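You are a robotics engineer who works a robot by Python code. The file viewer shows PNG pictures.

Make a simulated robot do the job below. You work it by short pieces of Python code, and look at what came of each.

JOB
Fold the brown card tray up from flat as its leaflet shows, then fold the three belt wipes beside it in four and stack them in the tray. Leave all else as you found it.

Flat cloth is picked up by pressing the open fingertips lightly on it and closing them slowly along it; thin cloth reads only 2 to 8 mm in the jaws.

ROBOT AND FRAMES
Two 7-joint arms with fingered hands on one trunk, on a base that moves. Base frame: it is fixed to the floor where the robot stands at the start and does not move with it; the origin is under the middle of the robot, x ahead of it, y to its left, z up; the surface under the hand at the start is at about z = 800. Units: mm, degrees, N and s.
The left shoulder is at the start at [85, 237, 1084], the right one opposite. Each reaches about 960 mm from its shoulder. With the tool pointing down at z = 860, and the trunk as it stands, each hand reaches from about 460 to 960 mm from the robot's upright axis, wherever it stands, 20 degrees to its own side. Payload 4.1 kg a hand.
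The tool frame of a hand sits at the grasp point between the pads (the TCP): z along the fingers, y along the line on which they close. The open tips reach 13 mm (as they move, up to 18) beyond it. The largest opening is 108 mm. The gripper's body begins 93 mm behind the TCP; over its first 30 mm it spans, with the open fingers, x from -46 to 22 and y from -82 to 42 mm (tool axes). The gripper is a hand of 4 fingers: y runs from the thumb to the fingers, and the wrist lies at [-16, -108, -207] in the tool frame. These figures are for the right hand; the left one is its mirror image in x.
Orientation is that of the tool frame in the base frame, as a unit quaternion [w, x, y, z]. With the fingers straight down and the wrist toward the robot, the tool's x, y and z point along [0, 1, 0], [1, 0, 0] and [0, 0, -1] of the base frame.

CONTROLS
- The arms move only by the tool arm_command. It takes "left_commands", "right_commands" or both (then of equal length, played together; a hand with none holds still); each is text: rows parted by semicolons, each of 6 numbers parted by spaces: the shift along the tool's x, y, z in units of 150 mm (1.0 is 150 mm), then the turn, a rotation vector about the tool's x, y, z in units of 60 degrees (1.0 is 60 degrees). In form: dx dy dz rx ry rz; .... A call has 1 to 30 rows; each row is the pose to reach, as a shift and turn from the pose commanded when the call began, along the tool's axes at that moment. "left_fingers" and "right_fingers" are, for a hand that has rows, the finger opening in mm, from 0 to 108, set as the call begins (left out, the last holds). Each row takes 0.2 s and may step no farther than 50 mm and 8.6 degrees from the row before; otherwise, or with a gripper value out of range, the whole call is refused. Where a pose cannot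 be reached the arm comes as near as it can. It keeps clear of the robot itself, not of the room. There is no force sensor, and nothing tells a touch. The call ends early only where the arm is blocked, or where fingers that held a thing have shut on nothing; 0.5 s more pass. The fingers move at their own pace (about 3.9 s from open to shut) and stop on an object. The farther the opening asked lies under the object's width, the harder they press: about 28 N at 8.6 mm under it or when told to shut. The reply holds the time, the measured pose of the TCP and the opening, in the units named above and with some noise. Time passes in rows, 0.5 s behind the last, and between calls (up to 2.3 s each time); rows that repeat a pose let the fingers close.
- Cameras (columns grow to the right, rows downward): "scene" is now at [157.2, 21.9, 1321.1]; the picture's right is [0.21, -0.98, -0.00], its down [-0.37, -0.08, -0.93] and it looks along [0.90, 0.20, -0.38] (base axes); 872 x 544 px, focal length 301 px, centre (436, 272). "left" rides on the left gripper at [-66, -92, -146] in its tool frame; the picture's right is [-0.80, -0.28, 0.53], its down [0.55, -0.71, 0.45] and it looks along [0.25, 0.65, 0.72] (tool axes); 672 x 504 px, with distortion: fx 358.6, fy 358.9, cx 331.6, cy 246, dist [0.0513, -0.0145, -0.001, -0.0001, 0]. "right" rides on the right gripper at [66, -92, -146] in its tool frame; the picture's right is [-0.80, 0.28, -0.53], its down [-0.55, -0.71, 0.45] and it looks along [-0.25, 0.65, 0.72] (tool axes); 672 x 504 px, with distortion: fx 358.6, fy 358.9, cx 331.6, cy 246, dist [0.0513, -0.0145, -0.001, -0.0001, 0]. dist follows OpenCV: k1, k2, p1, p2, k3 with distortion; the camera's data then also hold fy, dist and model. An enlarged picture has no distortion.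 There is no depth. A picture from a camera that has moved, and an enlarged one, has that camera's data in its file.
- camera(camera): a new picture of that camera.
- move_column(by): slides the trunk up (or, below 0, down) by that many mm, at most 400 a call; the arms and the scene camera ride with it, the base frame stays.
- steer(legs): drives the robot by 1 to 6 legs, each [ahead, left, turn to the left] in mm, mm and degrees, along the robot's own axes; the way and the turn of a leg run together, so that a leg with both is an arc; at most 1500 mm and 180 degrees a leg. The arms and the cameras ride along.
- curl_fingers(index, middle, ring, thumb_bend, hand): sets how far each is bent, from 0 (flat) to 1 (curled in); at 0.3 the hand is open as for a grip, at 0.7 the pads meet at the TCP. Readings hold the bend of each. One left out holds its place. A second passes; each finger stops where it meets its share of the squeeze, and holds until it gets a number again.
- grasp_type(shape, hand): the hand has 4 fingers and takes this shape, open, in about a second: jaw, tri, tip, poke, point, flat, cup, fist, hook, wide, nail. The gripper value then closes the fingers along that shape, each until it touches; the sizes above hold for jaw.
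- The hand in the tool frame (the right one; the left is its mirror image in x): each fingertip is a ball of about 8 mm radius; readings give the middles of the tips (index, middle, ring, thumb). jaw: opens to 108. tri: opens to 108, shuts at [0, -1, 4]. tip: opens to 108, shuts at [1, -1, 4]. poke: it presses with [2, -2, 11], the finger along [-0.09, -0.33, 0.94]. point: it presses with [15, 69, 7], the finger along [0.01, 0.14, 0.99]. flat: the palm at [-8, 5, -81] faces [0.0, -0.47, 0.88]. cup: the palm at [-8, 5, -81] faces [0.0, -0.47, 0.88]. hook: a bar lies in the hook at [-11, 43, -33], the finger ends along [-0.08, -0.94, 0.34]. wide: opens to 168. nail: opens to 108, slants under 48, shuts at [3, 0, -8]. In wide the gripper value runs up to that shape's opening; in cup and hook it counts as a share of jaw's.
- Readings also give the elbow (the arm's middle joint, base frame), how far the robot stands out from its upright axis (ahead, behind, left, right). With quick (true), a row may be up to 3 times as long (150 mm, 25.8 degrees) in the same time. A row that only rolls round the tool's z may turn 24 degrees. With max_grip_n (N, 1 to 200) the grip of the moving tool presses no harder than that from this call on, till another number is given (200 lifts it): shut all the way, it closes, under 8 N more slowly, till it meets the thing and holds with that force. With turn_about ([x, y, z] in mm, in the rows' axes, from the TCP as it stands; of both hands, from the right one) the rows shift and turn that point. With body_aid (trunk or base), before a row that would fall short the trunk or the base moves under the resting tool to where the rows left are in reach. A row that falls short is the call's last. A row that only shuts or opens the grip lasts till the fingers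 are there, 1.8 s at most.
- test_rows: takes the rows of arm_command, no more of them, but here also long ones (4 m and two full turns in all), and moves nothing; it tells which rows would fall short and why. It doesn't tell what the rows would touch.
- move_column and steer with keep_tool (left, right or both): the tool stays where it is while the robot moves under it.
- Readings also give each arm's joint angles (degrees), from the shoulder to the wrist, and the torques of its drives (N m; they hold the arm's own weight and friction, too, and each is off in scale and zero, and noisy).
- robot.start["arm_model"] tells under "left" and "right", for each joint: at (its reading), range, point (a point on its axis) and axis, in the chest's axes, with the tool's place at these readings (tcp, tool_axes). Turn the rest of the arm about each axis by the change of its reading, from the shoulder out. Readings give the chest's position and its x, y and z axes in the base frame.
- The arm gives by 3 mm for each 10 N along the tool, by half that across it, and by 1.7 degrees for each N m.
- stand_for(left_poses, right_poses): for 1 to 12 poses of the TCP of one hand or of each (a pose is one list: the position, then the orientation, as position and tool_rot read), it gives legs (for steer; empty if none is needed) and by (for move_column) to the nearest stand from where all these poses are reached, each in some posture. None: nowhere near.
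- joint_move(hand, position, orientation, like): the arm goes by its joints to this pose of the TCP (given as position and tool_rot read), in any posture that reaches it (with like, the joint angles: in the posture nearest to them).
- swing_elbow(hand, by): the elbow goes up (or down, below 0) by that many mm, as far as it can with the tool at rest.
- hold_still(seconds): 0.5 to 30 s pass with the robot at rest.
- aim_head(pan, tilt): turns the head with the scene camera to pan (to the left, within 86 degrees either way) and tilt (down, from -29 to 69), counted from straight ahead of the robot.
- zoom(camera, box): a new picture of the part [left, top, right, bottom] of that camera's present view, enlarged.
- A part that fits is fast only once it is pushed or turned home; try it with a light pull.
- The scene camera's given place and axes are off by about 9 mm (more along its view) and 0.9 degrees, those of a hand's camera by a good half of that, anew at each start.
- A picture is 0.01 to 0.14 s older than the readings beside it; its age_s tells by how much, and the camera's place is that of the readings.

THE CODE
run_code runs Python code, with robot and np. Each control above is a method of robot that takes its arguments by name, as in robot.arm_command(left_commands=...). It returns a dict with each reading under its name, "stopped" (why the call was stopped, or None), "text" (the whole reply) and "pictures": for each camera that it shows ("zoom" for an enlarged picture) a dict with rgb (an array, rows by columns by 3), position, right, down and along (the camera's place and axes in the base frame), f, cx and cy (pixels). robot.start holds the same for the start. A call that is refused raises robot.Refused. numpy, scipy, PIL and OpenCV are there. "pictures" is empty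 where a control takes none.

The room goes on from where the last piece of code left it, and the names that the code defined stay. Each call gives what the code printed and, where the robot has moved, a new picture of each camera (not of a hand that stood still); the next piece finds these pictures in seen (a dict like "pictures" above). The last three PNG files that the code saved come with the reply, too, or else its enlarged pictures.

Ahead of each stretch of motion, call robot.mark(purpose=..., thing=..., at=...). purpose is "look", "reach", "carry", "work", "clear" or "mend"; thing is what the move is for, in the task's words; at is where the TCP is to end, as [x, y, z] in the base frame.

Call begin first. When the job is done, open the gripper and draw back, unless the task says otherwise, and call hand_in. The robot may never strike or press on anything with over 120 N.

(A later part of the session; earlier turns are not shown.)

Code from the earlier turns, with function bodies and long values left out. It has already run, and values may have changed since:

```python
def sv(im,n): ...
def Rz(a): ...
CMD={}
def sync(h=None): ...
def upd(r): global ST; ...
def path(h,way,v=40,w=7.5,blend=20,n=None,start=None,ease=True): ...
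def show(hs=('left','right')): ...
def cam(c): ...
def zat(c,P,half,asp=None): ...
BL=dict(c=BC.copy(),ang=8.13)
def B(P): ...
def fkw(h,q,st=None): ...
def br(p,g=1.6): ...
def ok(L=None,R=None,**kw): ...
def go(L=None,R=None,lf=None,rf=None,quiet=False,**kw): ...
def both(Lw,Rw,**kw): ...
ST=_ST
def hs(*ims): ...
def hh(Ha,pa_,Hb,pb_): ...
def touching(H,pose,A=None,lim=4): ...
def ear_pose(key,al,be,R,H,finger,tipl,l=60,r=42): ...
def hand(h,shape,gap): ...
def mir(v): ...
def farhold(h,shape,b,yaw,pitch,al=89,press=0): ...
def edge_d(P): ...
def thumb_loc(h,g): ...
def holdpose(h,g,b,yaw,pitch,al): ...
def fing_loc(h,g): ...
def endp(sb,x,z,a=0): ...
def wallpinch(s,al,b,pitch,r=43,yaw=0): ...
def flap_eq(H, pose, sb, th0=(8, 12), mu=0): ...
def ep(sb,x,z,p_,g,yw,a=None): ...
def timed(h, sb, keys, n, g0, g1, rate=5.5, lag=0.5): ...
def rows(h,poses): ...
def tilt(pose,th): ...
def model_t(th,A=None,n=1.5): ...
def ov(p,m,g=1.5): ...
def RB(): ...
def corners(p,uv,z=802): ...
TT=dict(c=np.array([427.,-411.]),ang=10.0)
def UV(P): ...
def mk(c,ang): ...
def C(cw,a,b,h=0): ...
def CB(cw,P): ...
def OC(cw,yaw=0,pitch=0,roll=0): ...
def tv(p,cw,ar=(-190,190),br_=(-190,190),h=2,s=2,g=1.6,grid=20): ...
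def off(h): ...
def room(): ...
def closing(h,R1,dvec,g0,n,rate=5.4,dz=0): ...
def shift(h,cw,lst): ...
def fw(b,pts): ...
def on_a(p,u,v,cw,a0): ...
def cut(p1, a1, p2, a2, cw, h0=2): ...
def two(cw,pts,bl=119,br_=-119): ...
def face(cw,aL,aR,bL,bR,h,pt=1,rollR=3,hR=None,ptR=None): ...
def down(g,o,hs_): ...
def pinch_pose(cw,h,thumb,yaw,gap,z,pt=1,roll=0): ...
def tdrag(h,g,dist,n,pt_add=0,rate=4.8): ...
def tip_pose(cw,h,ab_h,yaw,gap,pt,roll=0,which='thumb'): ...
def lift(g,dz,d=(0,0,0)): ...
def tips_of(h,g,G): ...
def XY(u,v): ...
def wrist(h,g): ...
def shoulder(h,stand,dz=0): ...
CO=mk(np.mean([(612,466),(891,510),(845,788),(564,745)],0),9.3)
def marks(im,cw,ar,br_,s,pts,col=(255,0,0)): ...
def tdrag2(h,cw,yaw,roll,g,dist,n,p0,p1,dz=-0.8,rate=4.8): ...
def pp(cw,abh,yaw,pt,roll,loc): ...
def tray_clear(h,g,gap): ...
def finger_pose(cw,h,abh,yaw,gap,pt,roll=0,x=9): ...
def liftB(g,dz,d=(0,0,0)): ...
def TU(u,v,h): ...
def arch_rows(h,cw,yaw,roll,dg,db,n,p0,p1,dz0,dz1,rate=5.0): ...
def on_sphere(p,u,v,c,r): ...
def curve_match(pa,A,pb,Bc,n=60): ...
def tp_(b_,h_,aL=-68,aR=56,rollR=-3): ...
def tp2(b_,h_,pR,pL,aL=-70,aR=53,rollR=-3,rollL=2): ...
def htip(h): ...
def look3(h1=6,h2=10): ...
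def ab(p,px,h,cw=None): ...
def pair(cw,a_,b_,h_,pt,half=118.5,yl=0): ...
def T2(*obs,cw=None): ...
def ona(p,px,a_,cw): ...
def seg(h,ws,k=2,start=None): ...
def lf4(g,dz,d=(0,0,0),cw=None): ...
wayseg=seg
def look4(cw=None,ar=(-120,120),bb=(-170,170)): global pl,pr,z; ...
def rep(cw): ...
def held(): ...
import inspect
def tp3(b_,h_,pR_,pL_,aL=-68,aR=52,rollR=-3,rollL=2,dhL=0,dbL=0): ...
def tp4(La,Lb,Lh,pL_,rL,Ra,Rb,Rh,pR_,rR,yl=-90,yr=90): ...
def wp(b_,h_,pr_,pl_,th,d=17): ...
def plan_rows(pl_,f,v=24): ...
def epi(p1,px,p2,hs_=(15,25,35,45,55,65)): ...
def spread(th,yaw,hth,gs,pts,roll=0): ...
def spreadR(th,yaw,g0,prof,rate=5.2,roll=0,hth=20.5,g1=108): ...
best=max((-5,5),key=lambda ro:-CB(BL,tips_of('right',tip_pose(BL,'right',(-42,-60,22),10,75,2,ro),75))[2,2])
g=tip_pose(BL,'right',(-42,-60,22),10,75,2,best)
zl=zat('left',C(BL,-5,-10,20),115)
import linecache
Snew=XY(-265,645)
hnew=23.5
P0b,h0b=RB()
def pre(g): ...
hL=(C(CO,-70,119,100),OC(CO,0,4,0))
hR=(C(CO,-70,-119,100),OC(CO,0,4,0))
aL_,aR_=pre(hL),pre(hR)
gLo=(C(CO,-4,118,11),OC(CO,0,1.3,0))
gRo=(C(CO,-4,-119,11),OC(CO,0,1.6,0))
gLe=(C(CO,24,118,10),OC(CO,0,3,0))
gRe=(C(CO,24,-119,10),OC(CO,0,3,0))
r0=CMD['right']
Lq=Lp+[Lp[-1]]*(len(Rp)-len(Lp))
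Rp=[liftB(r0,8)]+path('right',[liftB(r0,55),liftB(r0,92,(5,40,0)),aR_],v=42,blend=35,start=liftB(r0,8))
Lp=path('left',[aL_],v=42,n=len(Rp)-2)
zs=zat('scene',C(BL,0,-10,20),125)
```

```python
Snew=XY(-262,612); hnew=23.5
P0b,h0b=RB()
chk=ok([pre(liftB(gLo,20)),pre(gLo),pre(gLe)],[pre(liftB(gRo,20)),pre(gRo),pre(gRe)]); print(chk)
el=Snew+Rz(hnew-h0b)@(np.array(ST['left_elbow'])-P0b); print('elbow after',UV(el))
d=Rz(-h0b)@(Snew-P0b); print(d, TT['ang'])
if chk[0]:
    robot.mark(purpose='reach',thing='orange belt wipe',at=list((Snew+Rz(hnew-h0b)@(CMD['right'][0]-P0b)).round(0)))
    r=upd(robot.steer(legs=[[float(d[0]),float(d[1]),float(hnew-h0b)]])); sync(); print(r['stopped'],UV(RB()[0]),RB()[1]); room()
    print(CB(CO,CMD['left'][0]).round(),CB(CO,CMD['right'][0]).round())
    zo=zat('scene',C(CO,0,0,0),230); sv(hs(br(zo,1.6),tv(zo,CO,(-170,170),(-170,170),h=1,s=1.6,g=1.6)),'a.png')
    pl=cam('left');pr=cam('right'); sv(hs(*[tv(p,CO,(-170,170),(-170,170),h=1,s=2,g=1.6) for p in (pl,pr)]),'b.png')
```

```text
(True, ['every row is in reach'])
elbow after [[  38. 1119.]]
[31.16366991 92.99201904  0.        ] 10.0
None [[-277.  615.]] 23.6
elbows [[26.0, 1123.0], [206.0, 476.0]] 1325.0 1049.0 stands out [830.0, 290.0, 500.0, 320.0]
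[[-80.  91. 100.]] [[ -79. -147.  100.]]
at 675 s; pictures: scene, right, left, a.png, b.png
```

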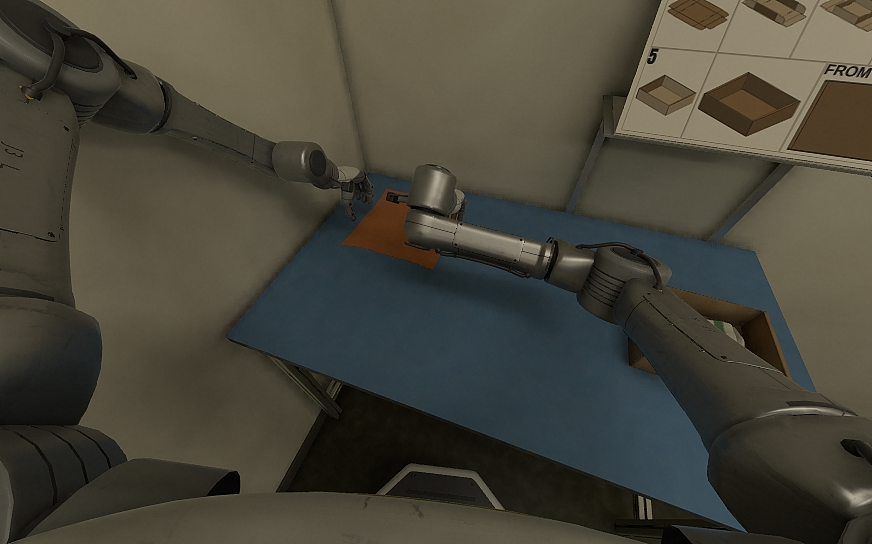

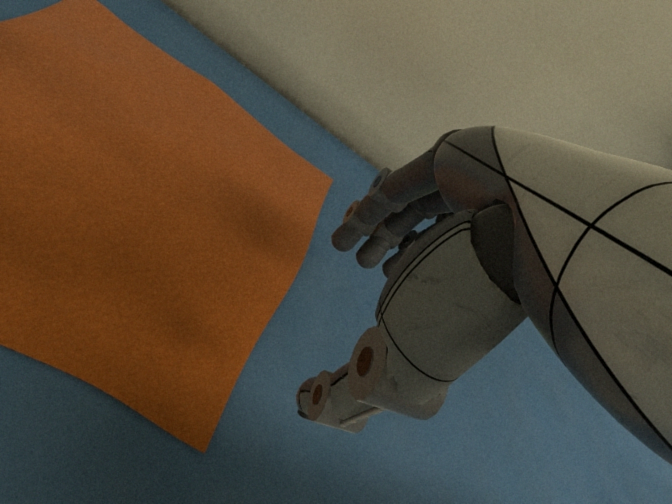

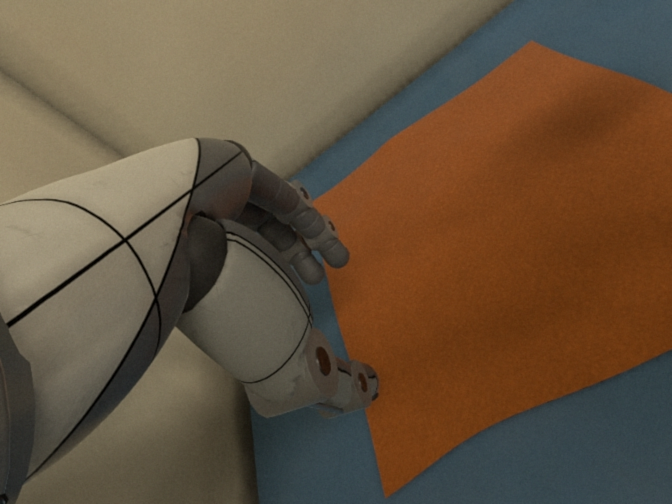

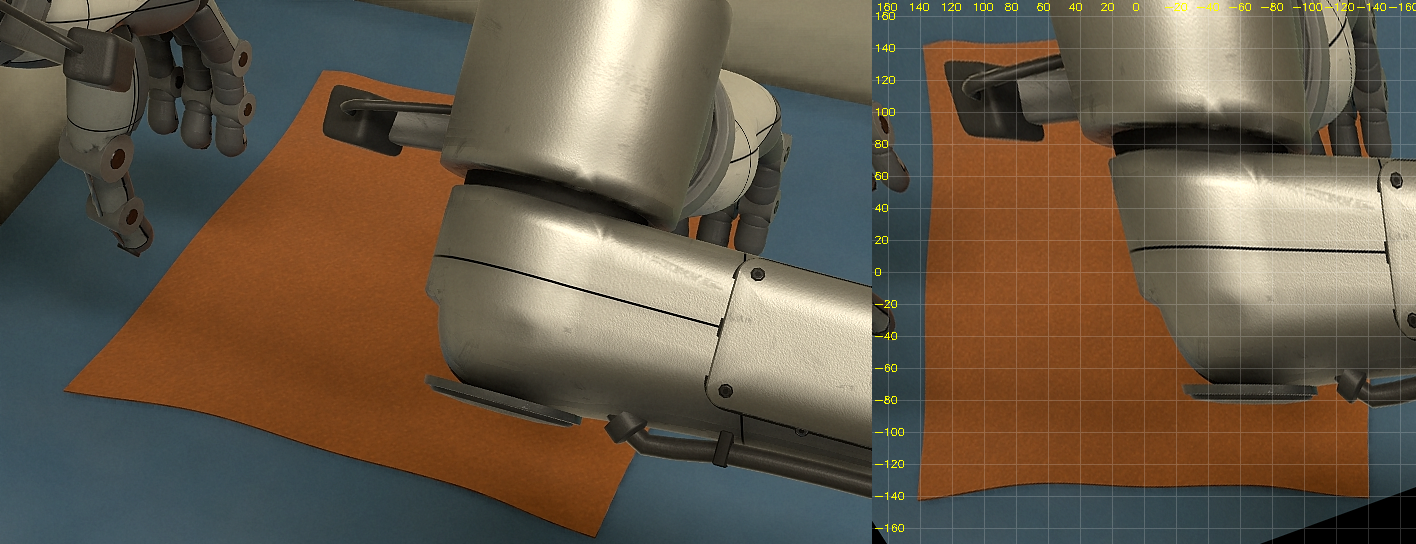

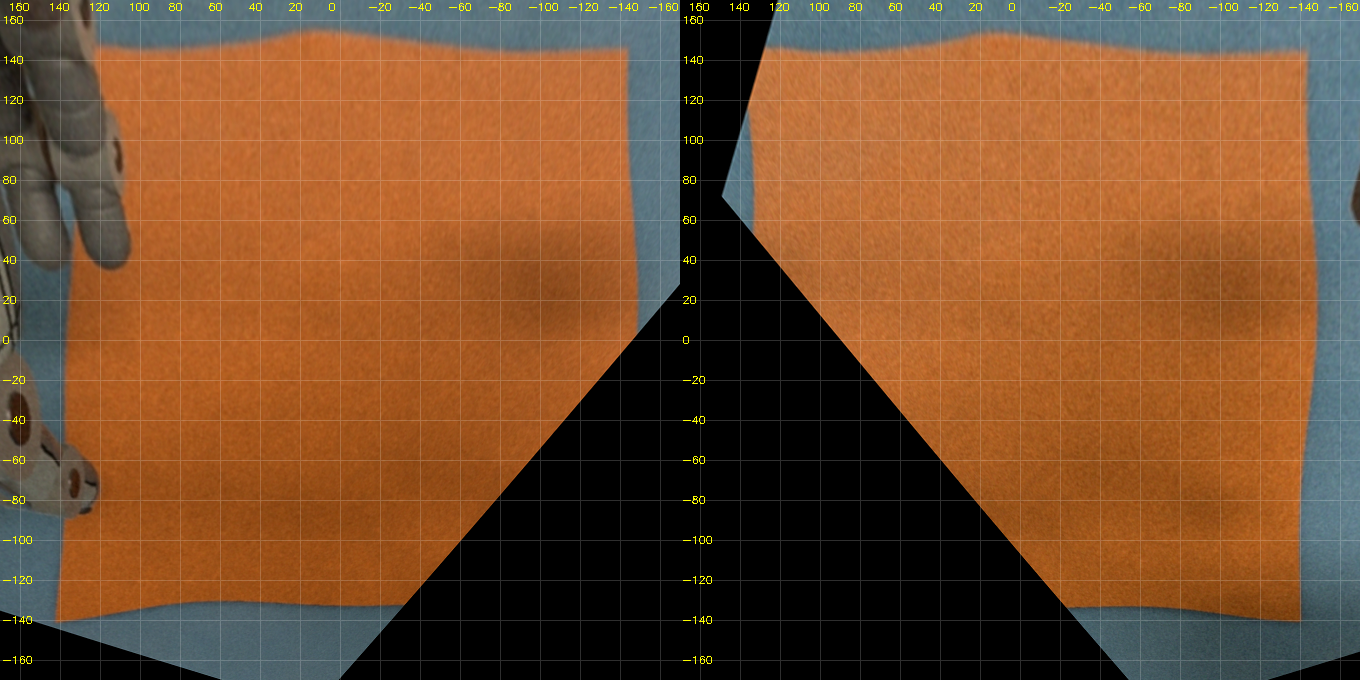

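```python
gLo=(C(CO,-1,114,11),OC(CO,0,1.3,0)); gRo=(C(CO,-1,-124,11),OC(CO,0,1.6,0))
Lp,Rp=both([liftB(gLo,45,(-15,-5,0)),liftB(gLo,16)],[liftB(gRo,45,(-15,-5,0)),liftB(gRo,16)],v=28)
print(len(Lp),ok(Lp+[gLo,liftB(gLo,-1,(28,0,0))],Rp+[gRo,liftB(gRo,-1,(28,0,0))]))
robot.mark(purpose='reach',thing='orange belt wipe',at=list(gRo[0].round(0)))
go(Lp,Rp,rf=56,lf=56,quiet=True); room(); ref=dict(ST); oL,oR=off('left'),off('right'); print(oL,oR)
go(down(gLo,oL,(20,14.5,12,11)),down(gRo,oR,(20,14.5,12,11)),quiet=True); rep(CO); room()
za=zat('left',ST['left_position'],80); zb=zat('right',ST['right_position'],80); sv(hs(br(za,1.5),br(zb,1.7)),'a.png')
```

```text
5 (True, ['every row is in reach'])
TEXT: ["left joints allow a turn about the tool's z of: [30.0, -10.0]", "right joints allow a turn about the tool's z of: [30.0, -90.0]"]
elbows [[66.0, 1094.0], [192.0, 530.0]] 1198.0 1051.0 stands out [920.0, 290.0, 460.0, 310.0]
[ 0.40969132 -0.18994785  0.1       ] [ 0.4479819  -0.31828734  0.8       ]
TEXT: ["left joints allow a turn about the tool's z of: [20.0, -10.0]", "right joints allow a turn about the tool's z of: [30.0, -80.0]"]
left [ 0.1 -0.   5. ] [-0.1 -0.2  2.9] 55.9 [[34.0, 105.0, 10.5], [34.7, 124.3, 11.1], [33.9, 140.7, 13.0], [-37.8, 117.4, 9.6]]
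right [ 1.  -0.4  8.5] [ 0.7 -0.2  4.1] 55.9 [[35.1, -116.3, 11.2], [35.6, -133.0, 10.9], [35.7, -150.7, 15.1], [-37.2, -126.8, 10.4]]
elbows [[66.0, 1091.0], [187.0, 536.0]] 1184.0 1047.0 stands out [920.0, 290.0, 460.0, 310.0]
at 677 s; pictures: scene, right, left, a.png
```

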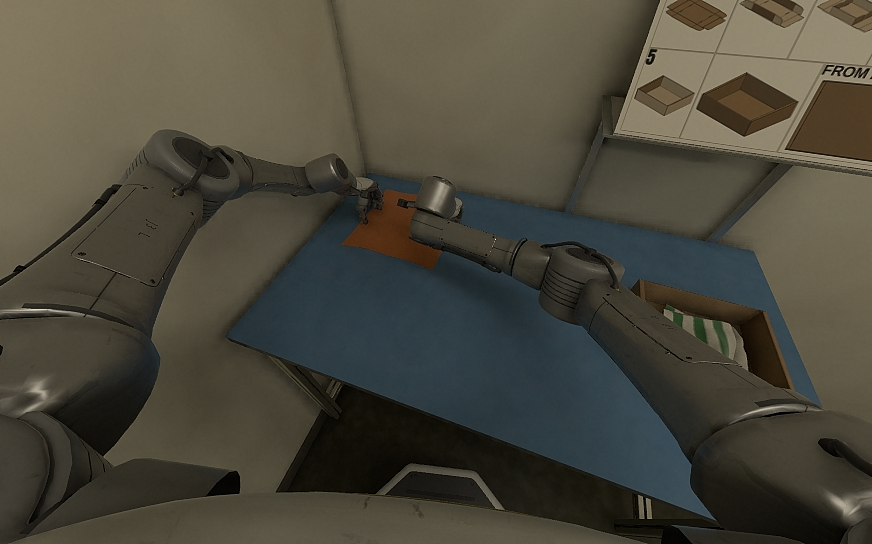

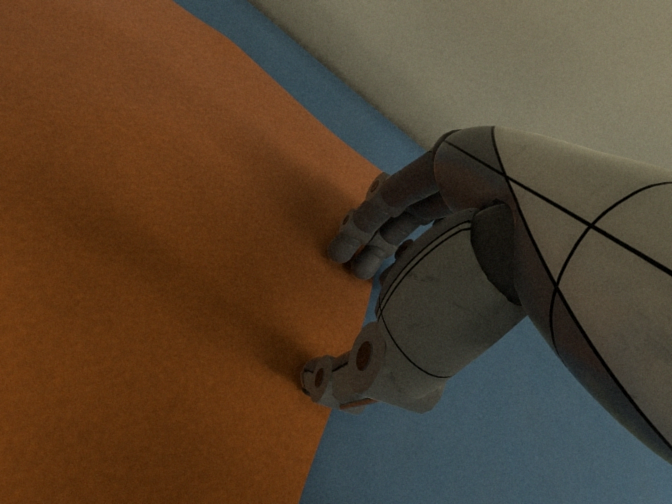

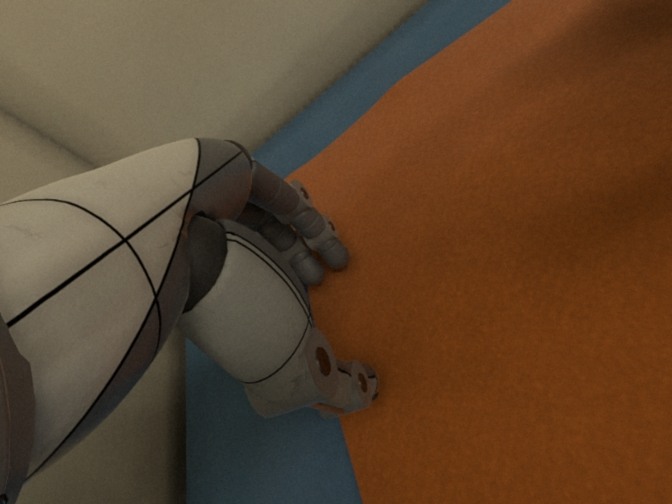

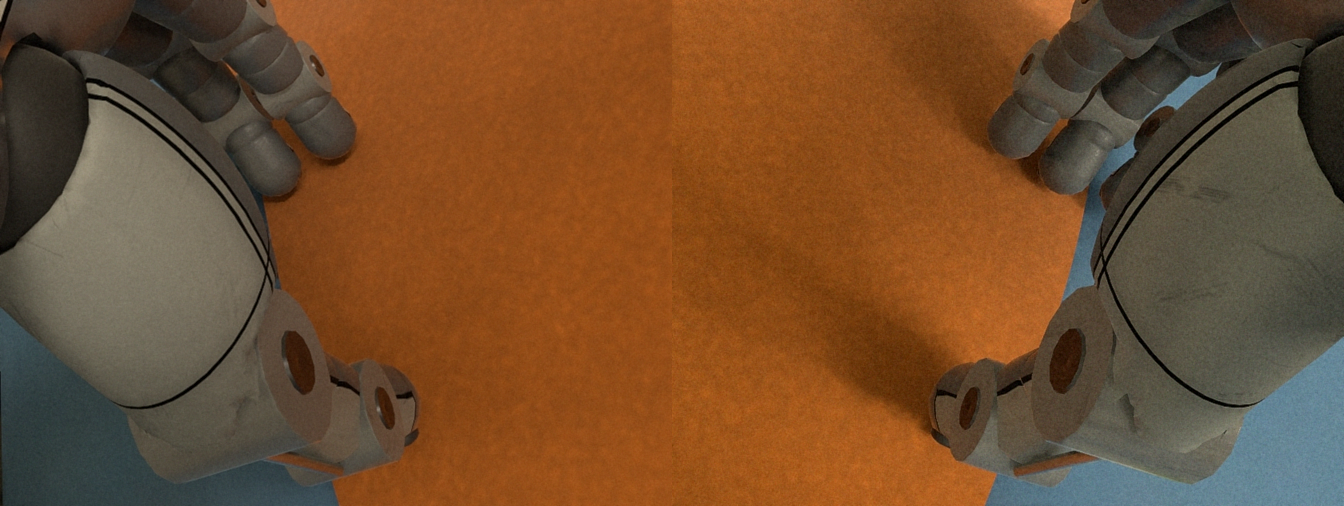

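```python
L=tdrag2('left',CO,0,0,56,26,14,0.9,2.2,dz=-1.4); R=tdrag2('right',CO,0,0,56,26,14,1.2,2.6,dz=-0.6)
robot.mark(purpose='work',thing='orange belt wipe',at=list(R[-1][0].round(0)))
try: r=go(L,R,lf=0,rf=0,quiet=True,max_grip_n=200)
except RuntimeError as e: print(e); sync()
rep(CO); held()
za=zat('left',ST['left_position'],80); zb=zat('right',ST['right_position'],80); sv(hs(br(za,1.5),br(zb,1.7)),'a.png')
zo=zat('scene',C(CO,0,30,0),200); sv(br(zo,1.6),'b.png')
```

```text
TEXT: ["left joints allow a turn about the tool's z of: [10.0, -10.0]", "right joints allow a turn about the tool's z of: [20.0, -60.0]"]
left [-2.9 -3.4  8.6] [ 0.6 -0.2  3.7] 0.0 [[20.3, 107.6, 10.8], [20.3, 122.2, 11.9], [26.0, 141.5, 13.6], [6.6, 114.5, 10.6]]
right [4.  1.2 7.7] [1.4 0.7 4.2] 12.7 [[26.9, -114.2, 9.5], [33.4, -133.0, 10.1], [26.8, -151.0, 12.2], [-0.0, -125.1, 10.6]]
left thumb-index 15.3 thumb-middle 15.7
right thumb-index 29.1 thumb-middle 34.4
at 681 s; pictures: scene, right, left, a.png, b.png
```

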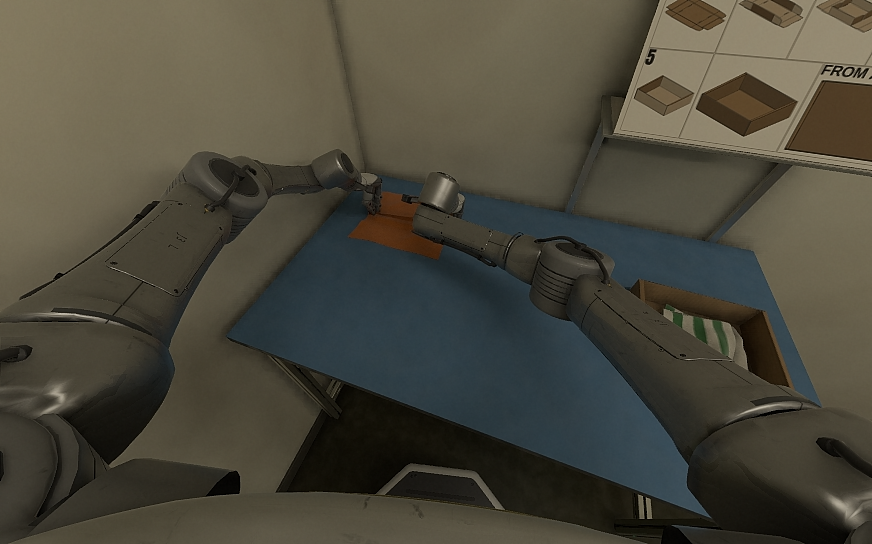

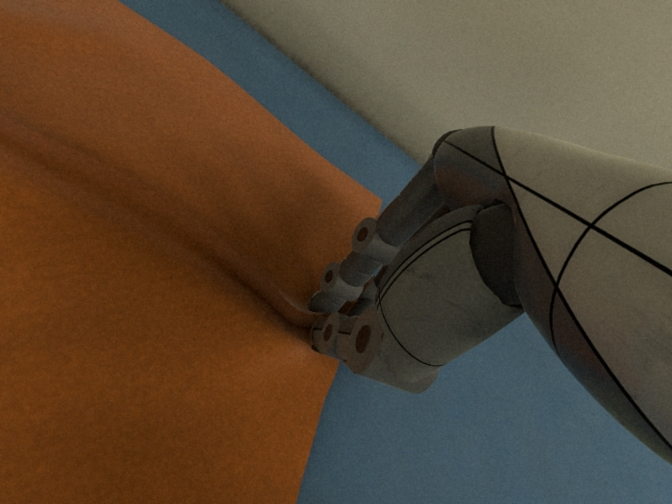

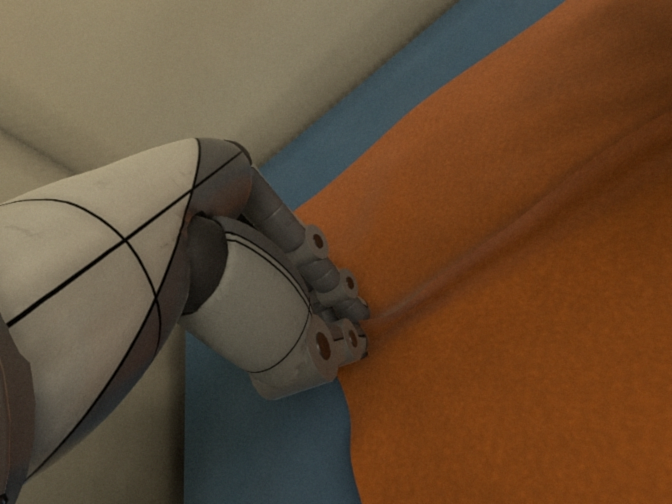

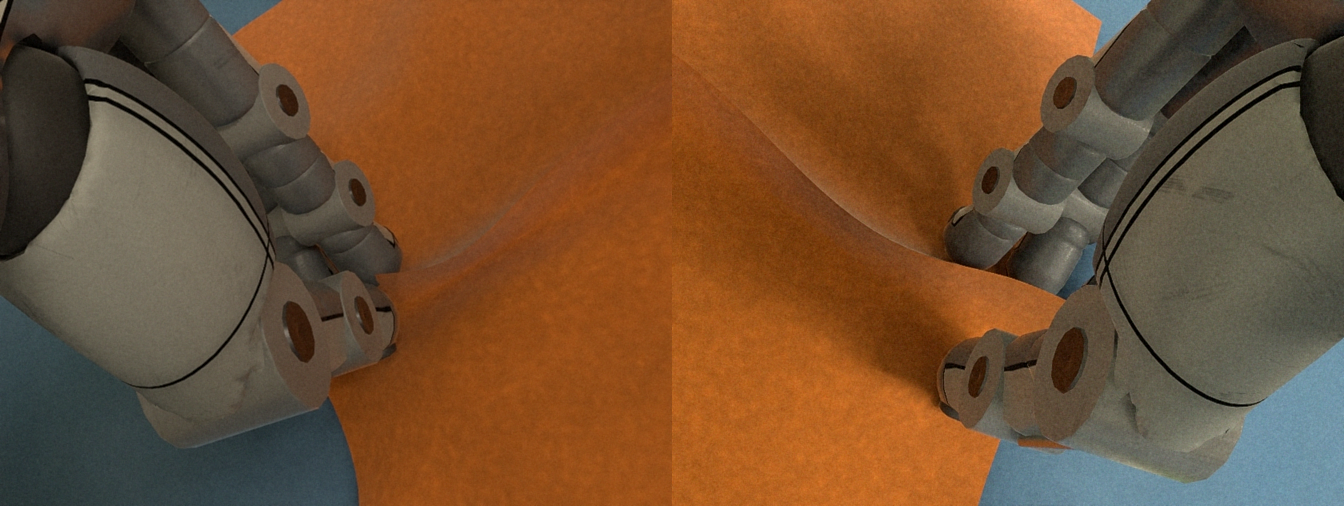

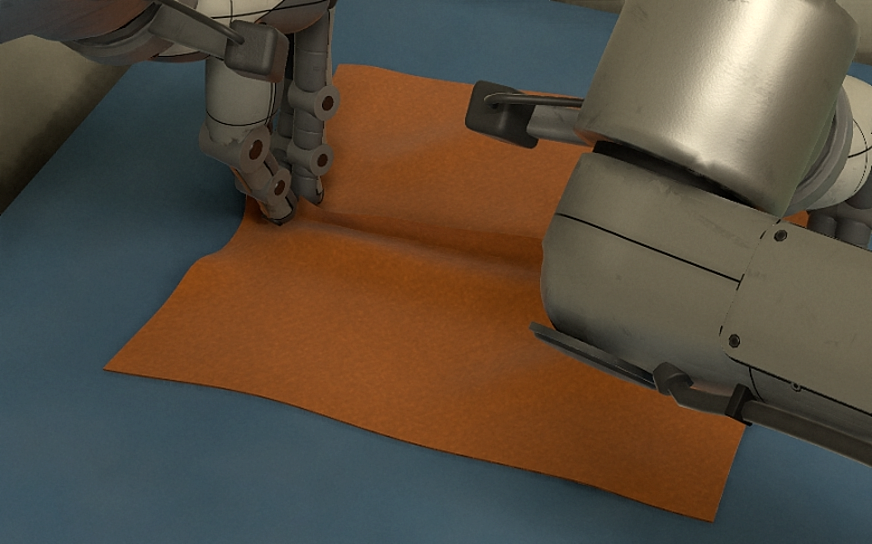

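```python
r=robot.camera(camera='right'); print({k:r[k] for k in r if k.startswith('right_') or k=='time'})
za=zat('left',ST['left_position'],60); zb=zat('right',ST['right_position'],60); sv(hs(br(za,1.5),br(zb,1.7)),'a.png')
```

```text
{}
at 681 s; pictures: a.png
```

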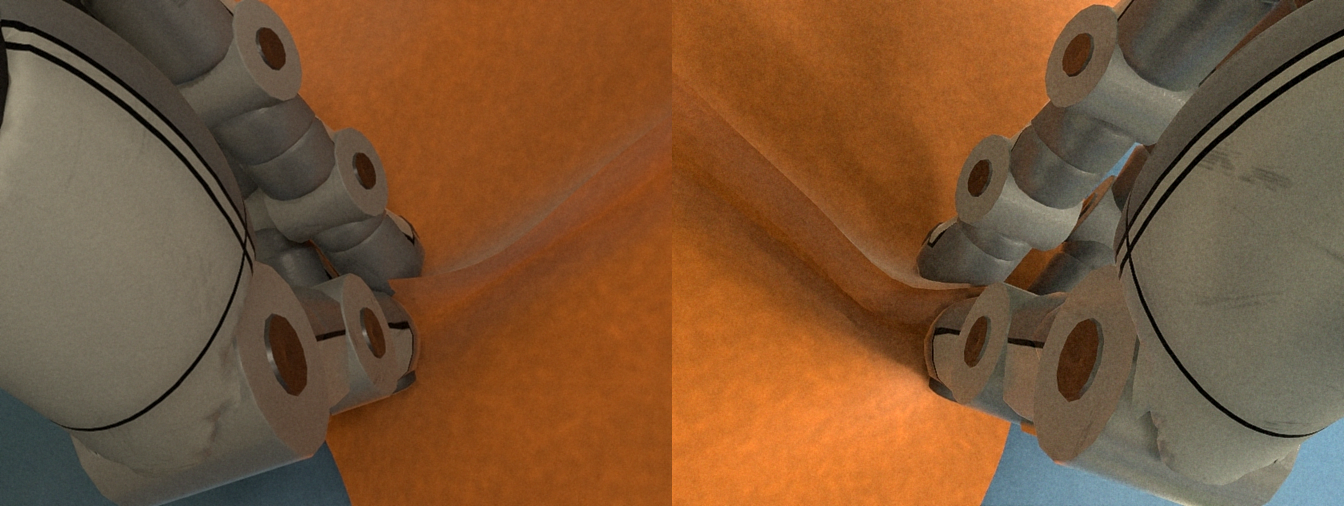

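```python
t=np.array(ST['left_fingertips']); pL=(t[3]+(t[0]+t[1])/2)/2; pR=np.array([-0.5,-8.0,2.5]); print(pL,CB(CO,CMD['left'][0]+CMD['left'][1]@pL),CB(CO,CMD['right'][0]+CMD['right'][1]@pR))
Wu=[pair(CO,14,-5,55,2,119),pair(CO,-22,-18,130,0,119),pair(CO,-95,-65,172,-4,119)]
L,R=both([w[0] for w in Wu],[w[1] for w in Wu],v=26,w=5,blend=40)
print(len(L),ok(L,R))
robot.mark(purpose='work',thing='orange belt wipe',at=list(R[-1][0].round(0)))
try: go(L,R,quiet=True)
except RuntimeError as e: print(e); sync()
held(); room()
zo=zat('scene',C(CO,-95,-65,90),220); sv(br(zo,1.6),'b.png')
```

```text
[  0.75  -11.775   1.775] [[ 12.9282076  115.0036588    7.27429187]] [[  16.73098586 -124.11350073    6.73966967]]
10 (True, ['every row is in reach'])
TEXT: ["left joints allow a turn about the tool's z of: [90.0, 0.0]", "right joints allow a turn about the tool's z of: [100.0, -150.0]"]
left thumb-index 15.2 thumb-middle 14.7
right thumb-index 13.6 thumb-middle 14.9
elbows [[31.0, 1085.0], [224.0, 453.0]] 1389.0 1081.0 stands out [800.0, 290.0, 460.0, 340.0]
at 684 s; pictures: scene, right, left, b.png
```

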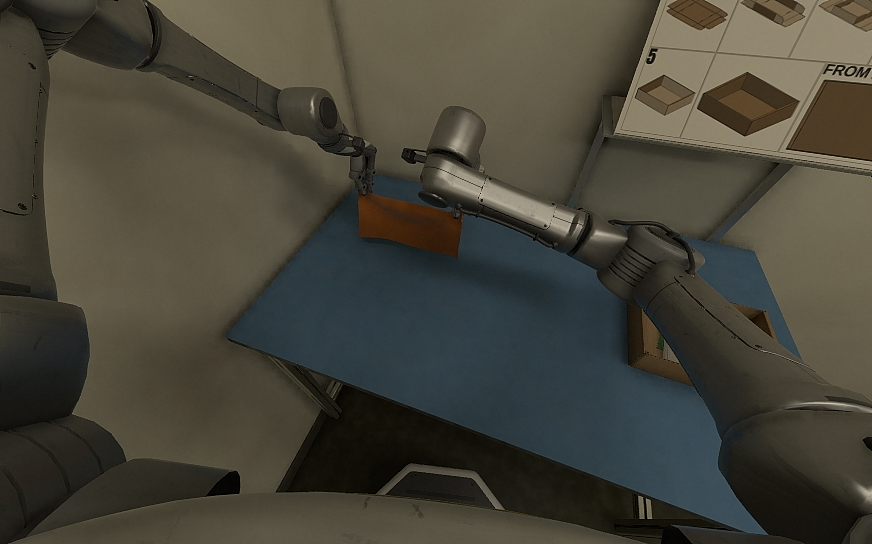

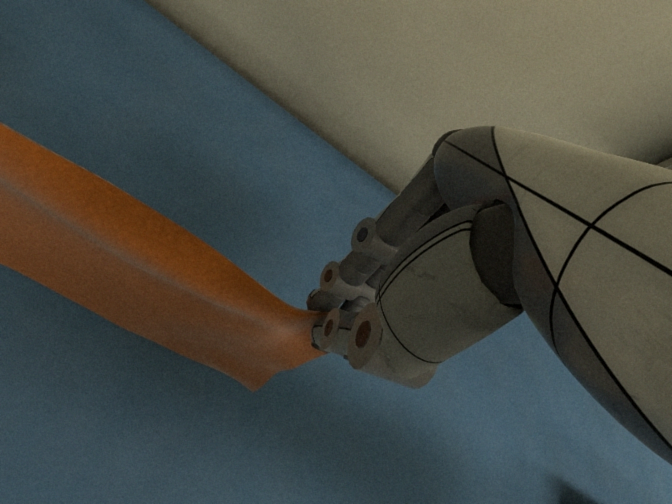

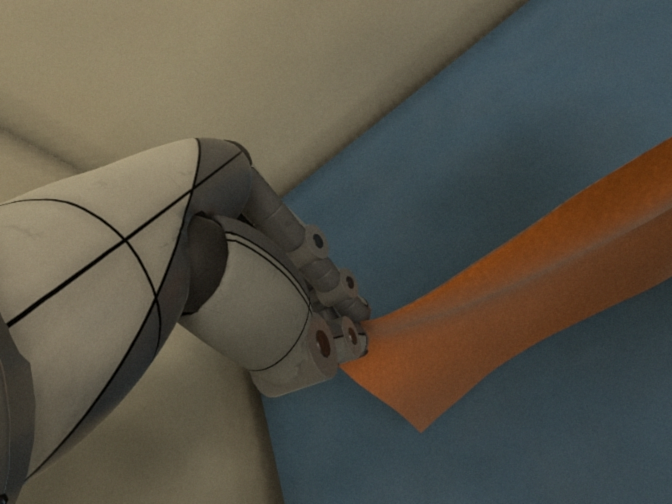

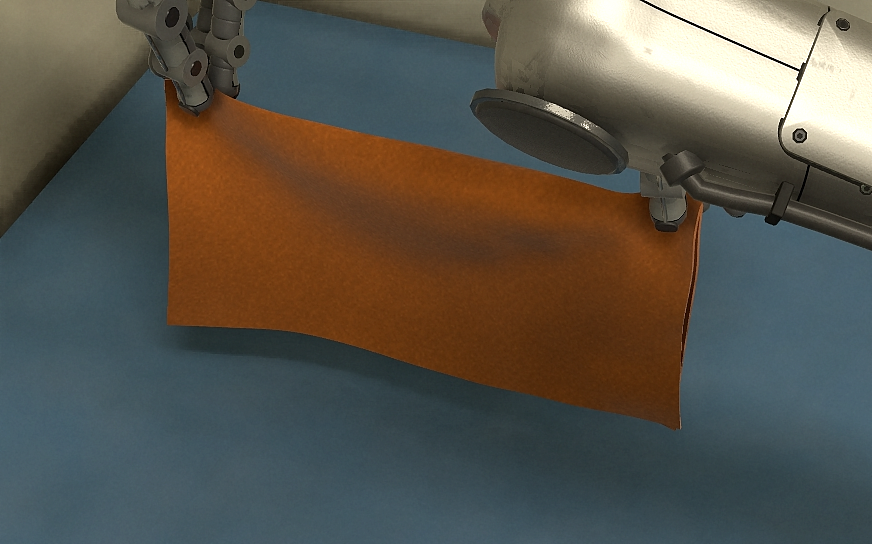

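```python
Snew=XY(-295,520); hnew=8.6
P0b,h0b=RB(); turn=hnew-h0b
d=Rz(-h0b-turn/2)@(Snew-P0b)
endR=Snew+Rz(turn)@(CMD['right'][0]-P0b); endL=Snew+Rz(turn)@(CMD['left'][0]-P0b); print(UV(endR),UV(endL),d)
robot.mark(purpose='carry',thing='orange belt wipe',at=list(endR.round(0)))
r=upd(robot.steer(legs=[[float(d[0]),float(d[1]),float(turn)]])); sync(); print(r['stopped'],UV(RB()[0]),RB()[1]); room(); held()
print(UV(CMD['left'][0]),UV(CMD['right'][0]))
mid=(CMD['left'][0]+CMD['right'][0])/2-[0,0,70]
zo=zat('scene',mid,200); sv(br(zo,1.6),'b.png')
```

```text
[[392. 515.]] [[459. 742.]] [-28.0873381  -92.56773529   0.        ]
None [[-295.  520.]] 8.9
elbows [[122.0, 895.0], [147.0, 236.0]] 1389.0 1081.0 stands out [800.0, 290.0, 460.0, 340.0]
left thumb-index 15.2 thumb-middle 16.9
right thumb-index 13.6 thumb-middle 14.9
[[460. 745.]] [[391. 517.]]
at 687 s; pictures: scene, right, left, b.png
```

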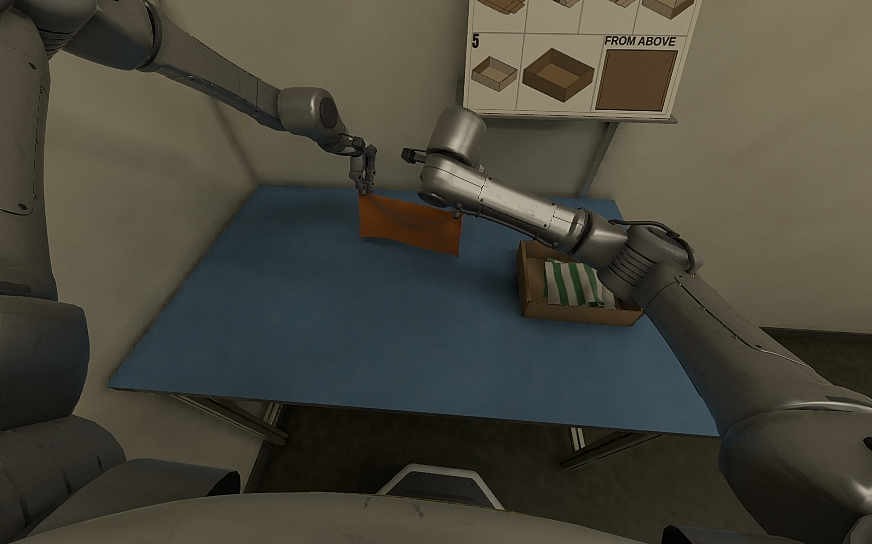

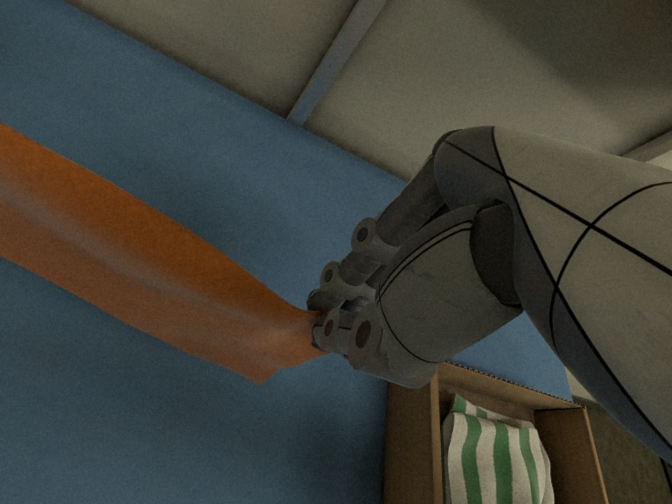

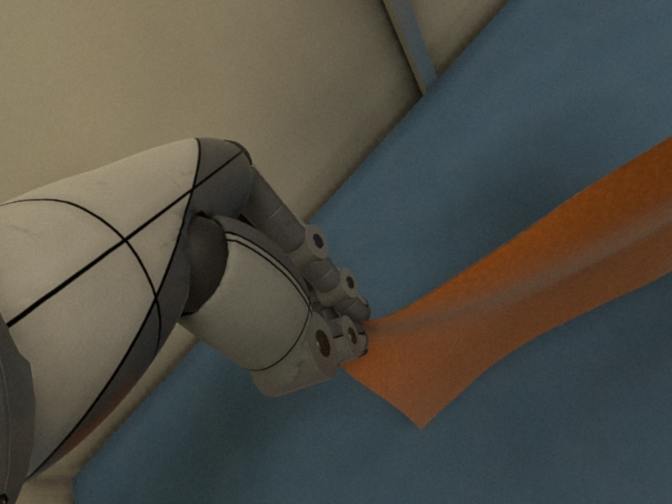

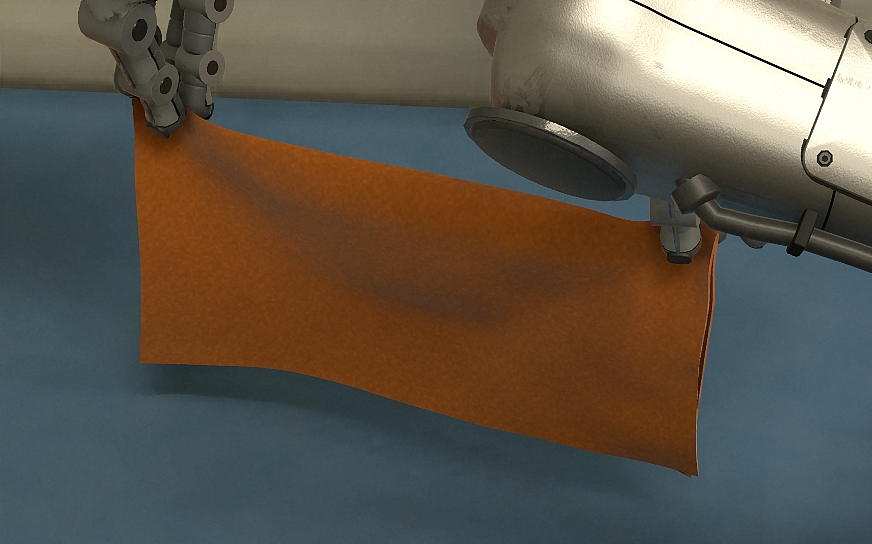

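```python
CW5=mk(TU(340,600,0)[:2],9.2)
PLn=CMD['left'][0]+CMD['left'][1]@pL; PRn=CMD['right'][0]+CMD['right'][1]@pR
m0=CB(CW5,(PLn+PRn)/2)[0]; dv=CB(CW5,PLn)[0]-CB(CW5,PRn)[0]; y0=-np.degrees(np.arctan2(dv[0],dv[1])); print(m0,y0,np.linalg.norm(dv))
def pr5(a_,h_,b_,yw,pt):
    cw=mk(C(CW5,a_,b_)[:2],CW5['ang']+yw); return pair(cw,0,0,h_,pt,119)
Wa=plan_rows([(m0[0],m0[2],m0[1],y0,-4),(-20,172,12,y0*0.45,-5),(-110,168,0,0,-6)],pr5,v=32)
Wb=plan_rows([(-110,168,0,0,-6),(-85,156,0,0,-5),(-7,101,0,0,-5),(56,33,0,0,-6),(69,15,0,0,-8)],pr5,v=20)
L=[w[0] for w in Wa]; R=[w[1] for w in Wa]; L2=[w[0] for w in Wb]; R2=[w[1] for w in Wb]
print(len(L),len(L2),ok(L+L2,R+R2))
robot.mark(purpose='work',thing='orange belt wipe',at=list(R2[-1][0].round(0)))
go(L+[L[-1]]+L2,R+[R[-1]]+R2,quiet=True); held(); room()
look4(CW5)
```

```text
[ 75.52021711  34.63136262 171.94595541] -15.10877728594519 239.29164435590909
7 13 (False, ['left hand would fall short: row 1, 2, 3, 4, 5, 6, 7, 8, 9, 10, 11, 12, 13, 14, 15, 16, 17, 18, 19, 20 (row 1: joint 3, 7 at its end (1 is at the shoulder); short by 19.0 mm and 2.0 degrees; another posture of the arm reaches the last pose; with body_aid the robot looks for a place from which the rows are in reach)'])
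['left hand would fall short: row 1, 2, 3, 4, 5, 6, 7, 8, 9, 10, 11, 12, 13, 14, 15, 16, 17, 18, 19, 20, 21 (row 1: joint 3, 7 at its end (1 is at the shoulder); short by 19.0 mm and 2.0 degrees; another posture of the arm reaches the last pose; with body_aid the robot looks for a place from which the rows are in reach)']
Traceback (most recent call last):
  File "code370", line 12, in <module>
    go(L+[L[-1]]+L2,R+[R[-1]]+R2,quiet=True); held(); room()
    ~~^^^^^^^^^^^^^^^^^^^^^^^^^^^^^^^^^^^^^^
  File "code33", line 15, in go
    if not g: print(t); raise RuntimeError('not in reach; nothing moved')
                        ^^^^^^^^^^^^^^^^^^^^^^^^^^^^^^^^^^^^^^^^^^^^^^^^^
RuntimeError: not in reach; nothing moved
at 687 s; pictures: scene
```

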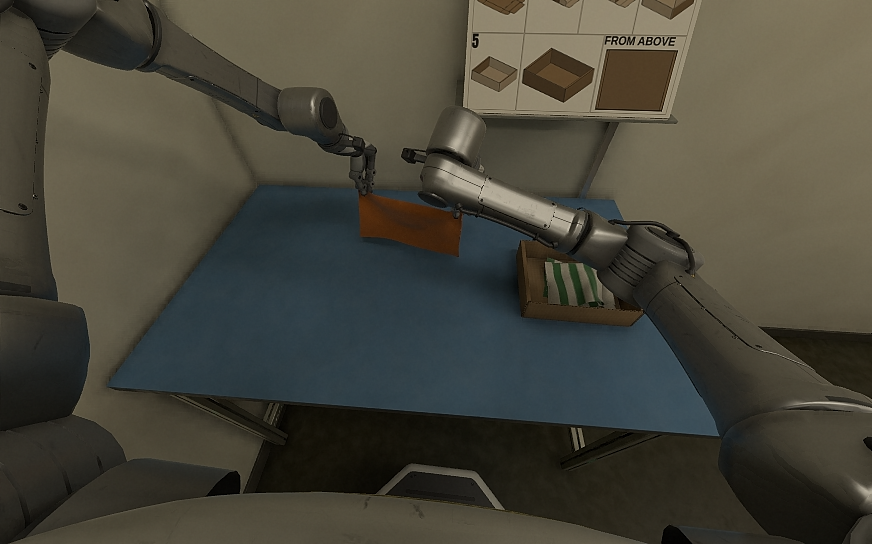

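```python
show(); print([j['range'] for j in robot.start['arm_model']['left']['joints']] if 'joints' in robot.start['arm_model']['left'] else robot.start['arm_model']['left'])
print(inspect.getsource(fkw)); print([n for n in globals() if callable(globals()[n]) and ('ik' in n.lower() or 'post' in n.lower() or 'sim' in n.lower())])
```

```text
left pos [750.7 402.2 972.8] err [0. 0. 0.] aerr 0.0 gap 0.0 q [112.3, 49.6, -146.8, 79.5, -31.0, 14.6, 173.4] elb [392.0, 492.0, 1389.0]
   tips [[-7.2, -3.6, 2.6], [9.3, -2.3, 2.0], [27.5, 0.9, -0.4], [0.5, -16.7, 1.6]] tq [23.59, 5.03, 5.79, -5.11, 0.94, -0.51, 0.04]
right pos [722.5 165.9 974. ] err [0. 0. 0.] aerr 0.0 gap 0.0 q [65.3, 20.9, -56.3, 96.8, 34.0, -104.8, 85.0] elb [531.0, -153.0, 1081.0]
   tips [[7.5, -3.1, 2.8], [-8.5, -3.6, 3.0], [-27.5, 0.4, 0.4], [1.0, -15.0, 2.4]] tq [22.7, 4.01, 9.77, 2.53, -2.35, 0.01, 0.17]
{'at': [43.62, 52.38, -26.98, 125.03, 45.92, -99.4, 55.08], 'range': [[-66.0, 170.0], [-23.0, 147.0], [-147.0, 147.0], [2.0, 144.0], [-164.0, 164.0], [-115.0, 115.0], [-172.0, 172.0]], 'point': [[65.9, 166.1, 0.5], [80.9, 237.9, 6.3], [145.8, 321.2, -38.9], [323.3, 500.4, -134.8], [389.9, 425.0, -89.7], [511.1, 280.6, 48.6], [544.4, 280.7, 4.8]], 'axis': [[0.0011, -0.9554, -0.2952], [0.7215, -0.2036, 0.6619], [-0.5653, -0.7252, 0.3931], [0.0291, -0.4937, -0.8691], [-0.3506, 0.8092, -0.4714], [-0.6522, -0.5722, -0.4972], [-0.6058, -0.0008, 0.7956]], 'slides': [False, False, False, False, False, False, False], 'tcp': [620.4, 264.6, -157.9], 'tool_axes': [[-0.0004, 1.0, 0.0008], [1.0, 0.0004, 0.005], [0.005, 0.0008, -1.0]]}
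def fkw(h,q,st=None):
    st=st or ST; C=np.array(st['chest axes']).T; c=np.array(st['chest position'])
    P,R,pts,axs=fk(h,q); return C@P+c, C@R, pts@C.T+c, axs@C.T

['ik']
at 687 s; pictures: none, as the robot has not moved
```

```python
def mkplan(ywc,yl,ptL,rlL,a0=-110,bb=0):
    cwp=mk(C(CW5,0,bb)[:2],CW5['ang']+ywc)
    m_=CB(cwp,(PLn+PRn)/2)[0]
    def f(a_,h_,b_,yw,pt,k):
        cw=mk(C(cwp,a_,b_)[:2],cwp['ang']+yw)
        return pp(cw,(0,119,h_),yl*k,pt+ptL*k,rlL*k,pL),pp(cw,(0,-119,h_),0,pt,0,pR)
    s=a0+110
    Wa=plan_rows([(m_[0],m_[2],m_[1],y0-ywc,-4,0),((m_[0]+a0)/2,172,m_[1]*0.4,(y0-ywc)*0.45,-5,0.75),(a0,168,0,0,-6,1)],f,v=32)
    Wb=plan_rows([(a0,168,0,0,-6,1),(-85+s,156,0,0,-5,1),(-7+s,101,0,0,-5,1),(56+s,33,0,0,-6,1),(69+s,15,0,0,-8,1)],f,v=20)
    return cwp,Wa,Wb
for v_ in [(-15,0,0,0),(-15,-10,0,0),(-15,-20,0,0),(-15,-10,10,0),(-15,-10,-10,0),(-15,-10,0,10),(-15,-10,0,-10),(-25,-10,0,0)]:
    cwp,Wa,Wb=mkplan(*v_); g,t=ok([w[0] for w in Wa+Wb],[w[1] for w in Wa+Wb]); print(v_,g,t[0][:200] if not g else '')
```

```text
(-15, 0, 0, 0) False left hand would fall short: row 1, 2, 3, 4, 5, 6, 7, 8, 9, 10, 11, 12, 13, 14, 15, 16, 17, 18, 19 (row 1: joint 3, 7 at its end (1 is at the shoulder); short by 11.0 mm and 1.0 degrees; another postur
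(-15, -10, 0, 0) False left hand would fall short: row 3, 4, 5, 6, 7, 8, 9, 10, 11, 12, 13 (row 3: joint 3, 7 at its end (1 is at the shoulder); short by 35.0 mm and 2.0 degrees; another posture of the arm reaches the last 
(-15, -20, 0, 0) False left hand would fall short: row 7, 8 (row 7: joint 3, 7 at its end (1 is at the shoulder); short by 14.0 mm and 1.0 degrees; another posture of the arm reaches the last pose; with body_aid the robot l
(-15, -10, 10, 0) False left hand would fall short: row 2, 3, 4, 5, 6, 7, 8, 9, 10, 11, 12 (row 2: joint 3, 7 at its end (1 is at the shoulder); short by 13.0 mm and 1.0 degrees; another posture of the arm reaches the last p
(-15, -10, -10, 0) False left hand would fall short: row 3, 4, 5, 6, 7, 8, 9, 10, 11, 12 (row 3: joint 3, 7 at its end (1 is at the shoulder); short by 13.0 mm and 1.0 degrees; another posture of the arm reaches the last pose
(-15, -10, 0, 10) False left hand would fall short: row 1, 2, 3, 4, 5, 6, 7, 8, 9, 10, 11, 12, 13, 14, 15, 16, 17, 18, 19, 20 (row 1: joint 3, 7 at its end (1 is at the shoulder); short by 11.0 mm and 2.0 degrees; another po
(-15, -10, 0, -10) True 
(-25, -10, 0, 0) True
at 687 s; pictures: scene
```

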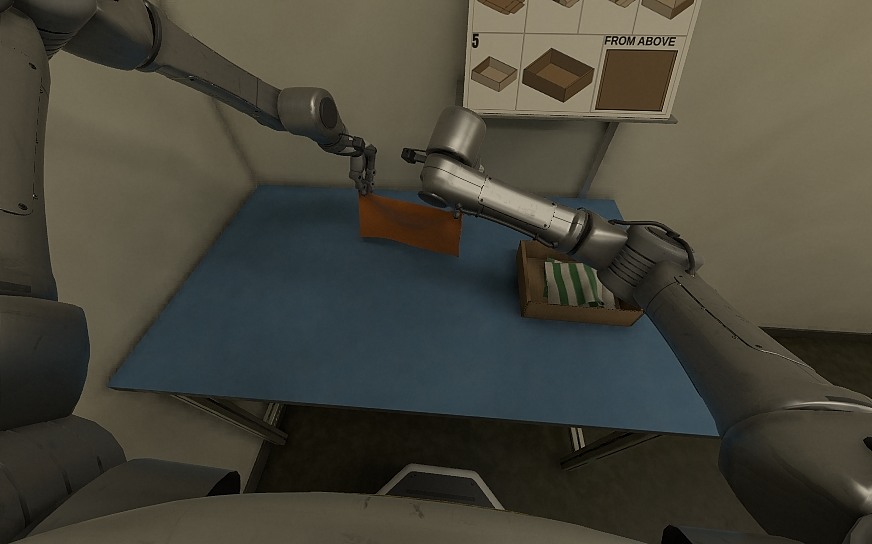

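```python
def mkplan(ywc,yl,rlL,a0=-105,bb=0,yend=-5):
    cwp=mk(C(CW5,0,bb)[:2],CW5['ang']+ywc)
    m_=CB(cwp,(PLn+PRn)/2)[0]
    def f(a_,h_,b_,yw,pt,y_,r_):
        cw=mk(C(cwp,a_,b_)[:2],cwp['ang']+yw)
        return pp(cw,(0,119,h_),y_,pt,r_,pL),pp(cw,(0,-119,h_),0,pt,0,pR)
    s=a0+110
    Wa=plan_rows([(m_[0],m_[2],m_[1],y0-ywc,-4,0,0),((m_[0]+a0)/2,172,m_[1]*0.4,(y0-ywc)*0.4,-5,yl*0.75,rlL*0.75),(a0,168,0,0,-6,yl,rlL)],f,v=32)
    Wb=plan_rows([(a0,168,0,0,-6,yl,rlL),(-85+s,156,0,0,-5,yl,rlL),(-7+s,101,0,0,-5,yl,rlL*0.8),(56+s,33,0,0,-6,(yl+yend)/2,rlL*0.3),(69+s,15,0,0,-8,yend,0)],f,v=20)
    return cwp,Wa,Wb
for v_ in [(-18,-10,-8),(-18,-7,-8),(-18,-4,-8),(-20,-8,-6),(-20,-5,-6),(-22,-8,-5),(-22,-5,-5)]:
    cwp,Wa,Wb=mkplan(*v_); g,t=ok([w[0] for w in Wa+Wb],[w[1] for w in Wa+Wb]); print(v_,g,t[0][:130] if not g else '')
cwp,Wa,Wb=mkplan(-20,-8,-6)
Lt=[Wa[3][0],Wa[-1][0],Wb[5][0],Wb[-1][0],(C(cwp,0,90,60),OC(cwp,-45,3,0)),(C(cwp,-65,0,40),OC(cwp,-80,2,0)),(C(cwp,-65,0,11),OC(cwp,-80,2,0)),(C(cwp,-60,-28,11),OC(cwp,-80,2,0)),(C(BL,-68,330,160),OC(BL,-90,-10,0))]
Rt=[Wa[3][1],Wa[-1][1],Wb[5][1],Wb[-1][1],(C(cwp,70,-90,60),OC(cwp,45,3,0)),(C(cwp,70,0,40),OC(cwp,92,2,0)),(C(cwp,70,0,11),OC(cwp,92,2,0)),(C(cwp,70,28,11),OC(cwp,92,2,0)),(C(BL,53,330,170),OC(BL,90,20,0))]
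print(ok(wayseg('left',Lt,3),wayseg('right',Rt,3)))
```

```text
(-18, -10, -8) True 
(-18, -7, -8) True 
(-18, -4, -8) False left hand would fall short: row 5, 6, 7, 8 (row 5: joint 3, 7 at its end (1 is at the shoulder); short by 12.0 mm and 1.0 degrees;
(-20, -8, -6) True 
(-20, -5, -6) False left hand would fall short: row 6, 7, 8 (row 6: joint 3, 7 at its end (1 is at the shoulder); short by 12.0 mm and 1.0 degrees; an
(-22, -8, -5) True 
(-22, -5, -5) True 
(True, ['every row is in reach'])
at 687 s; pictures: scene
```

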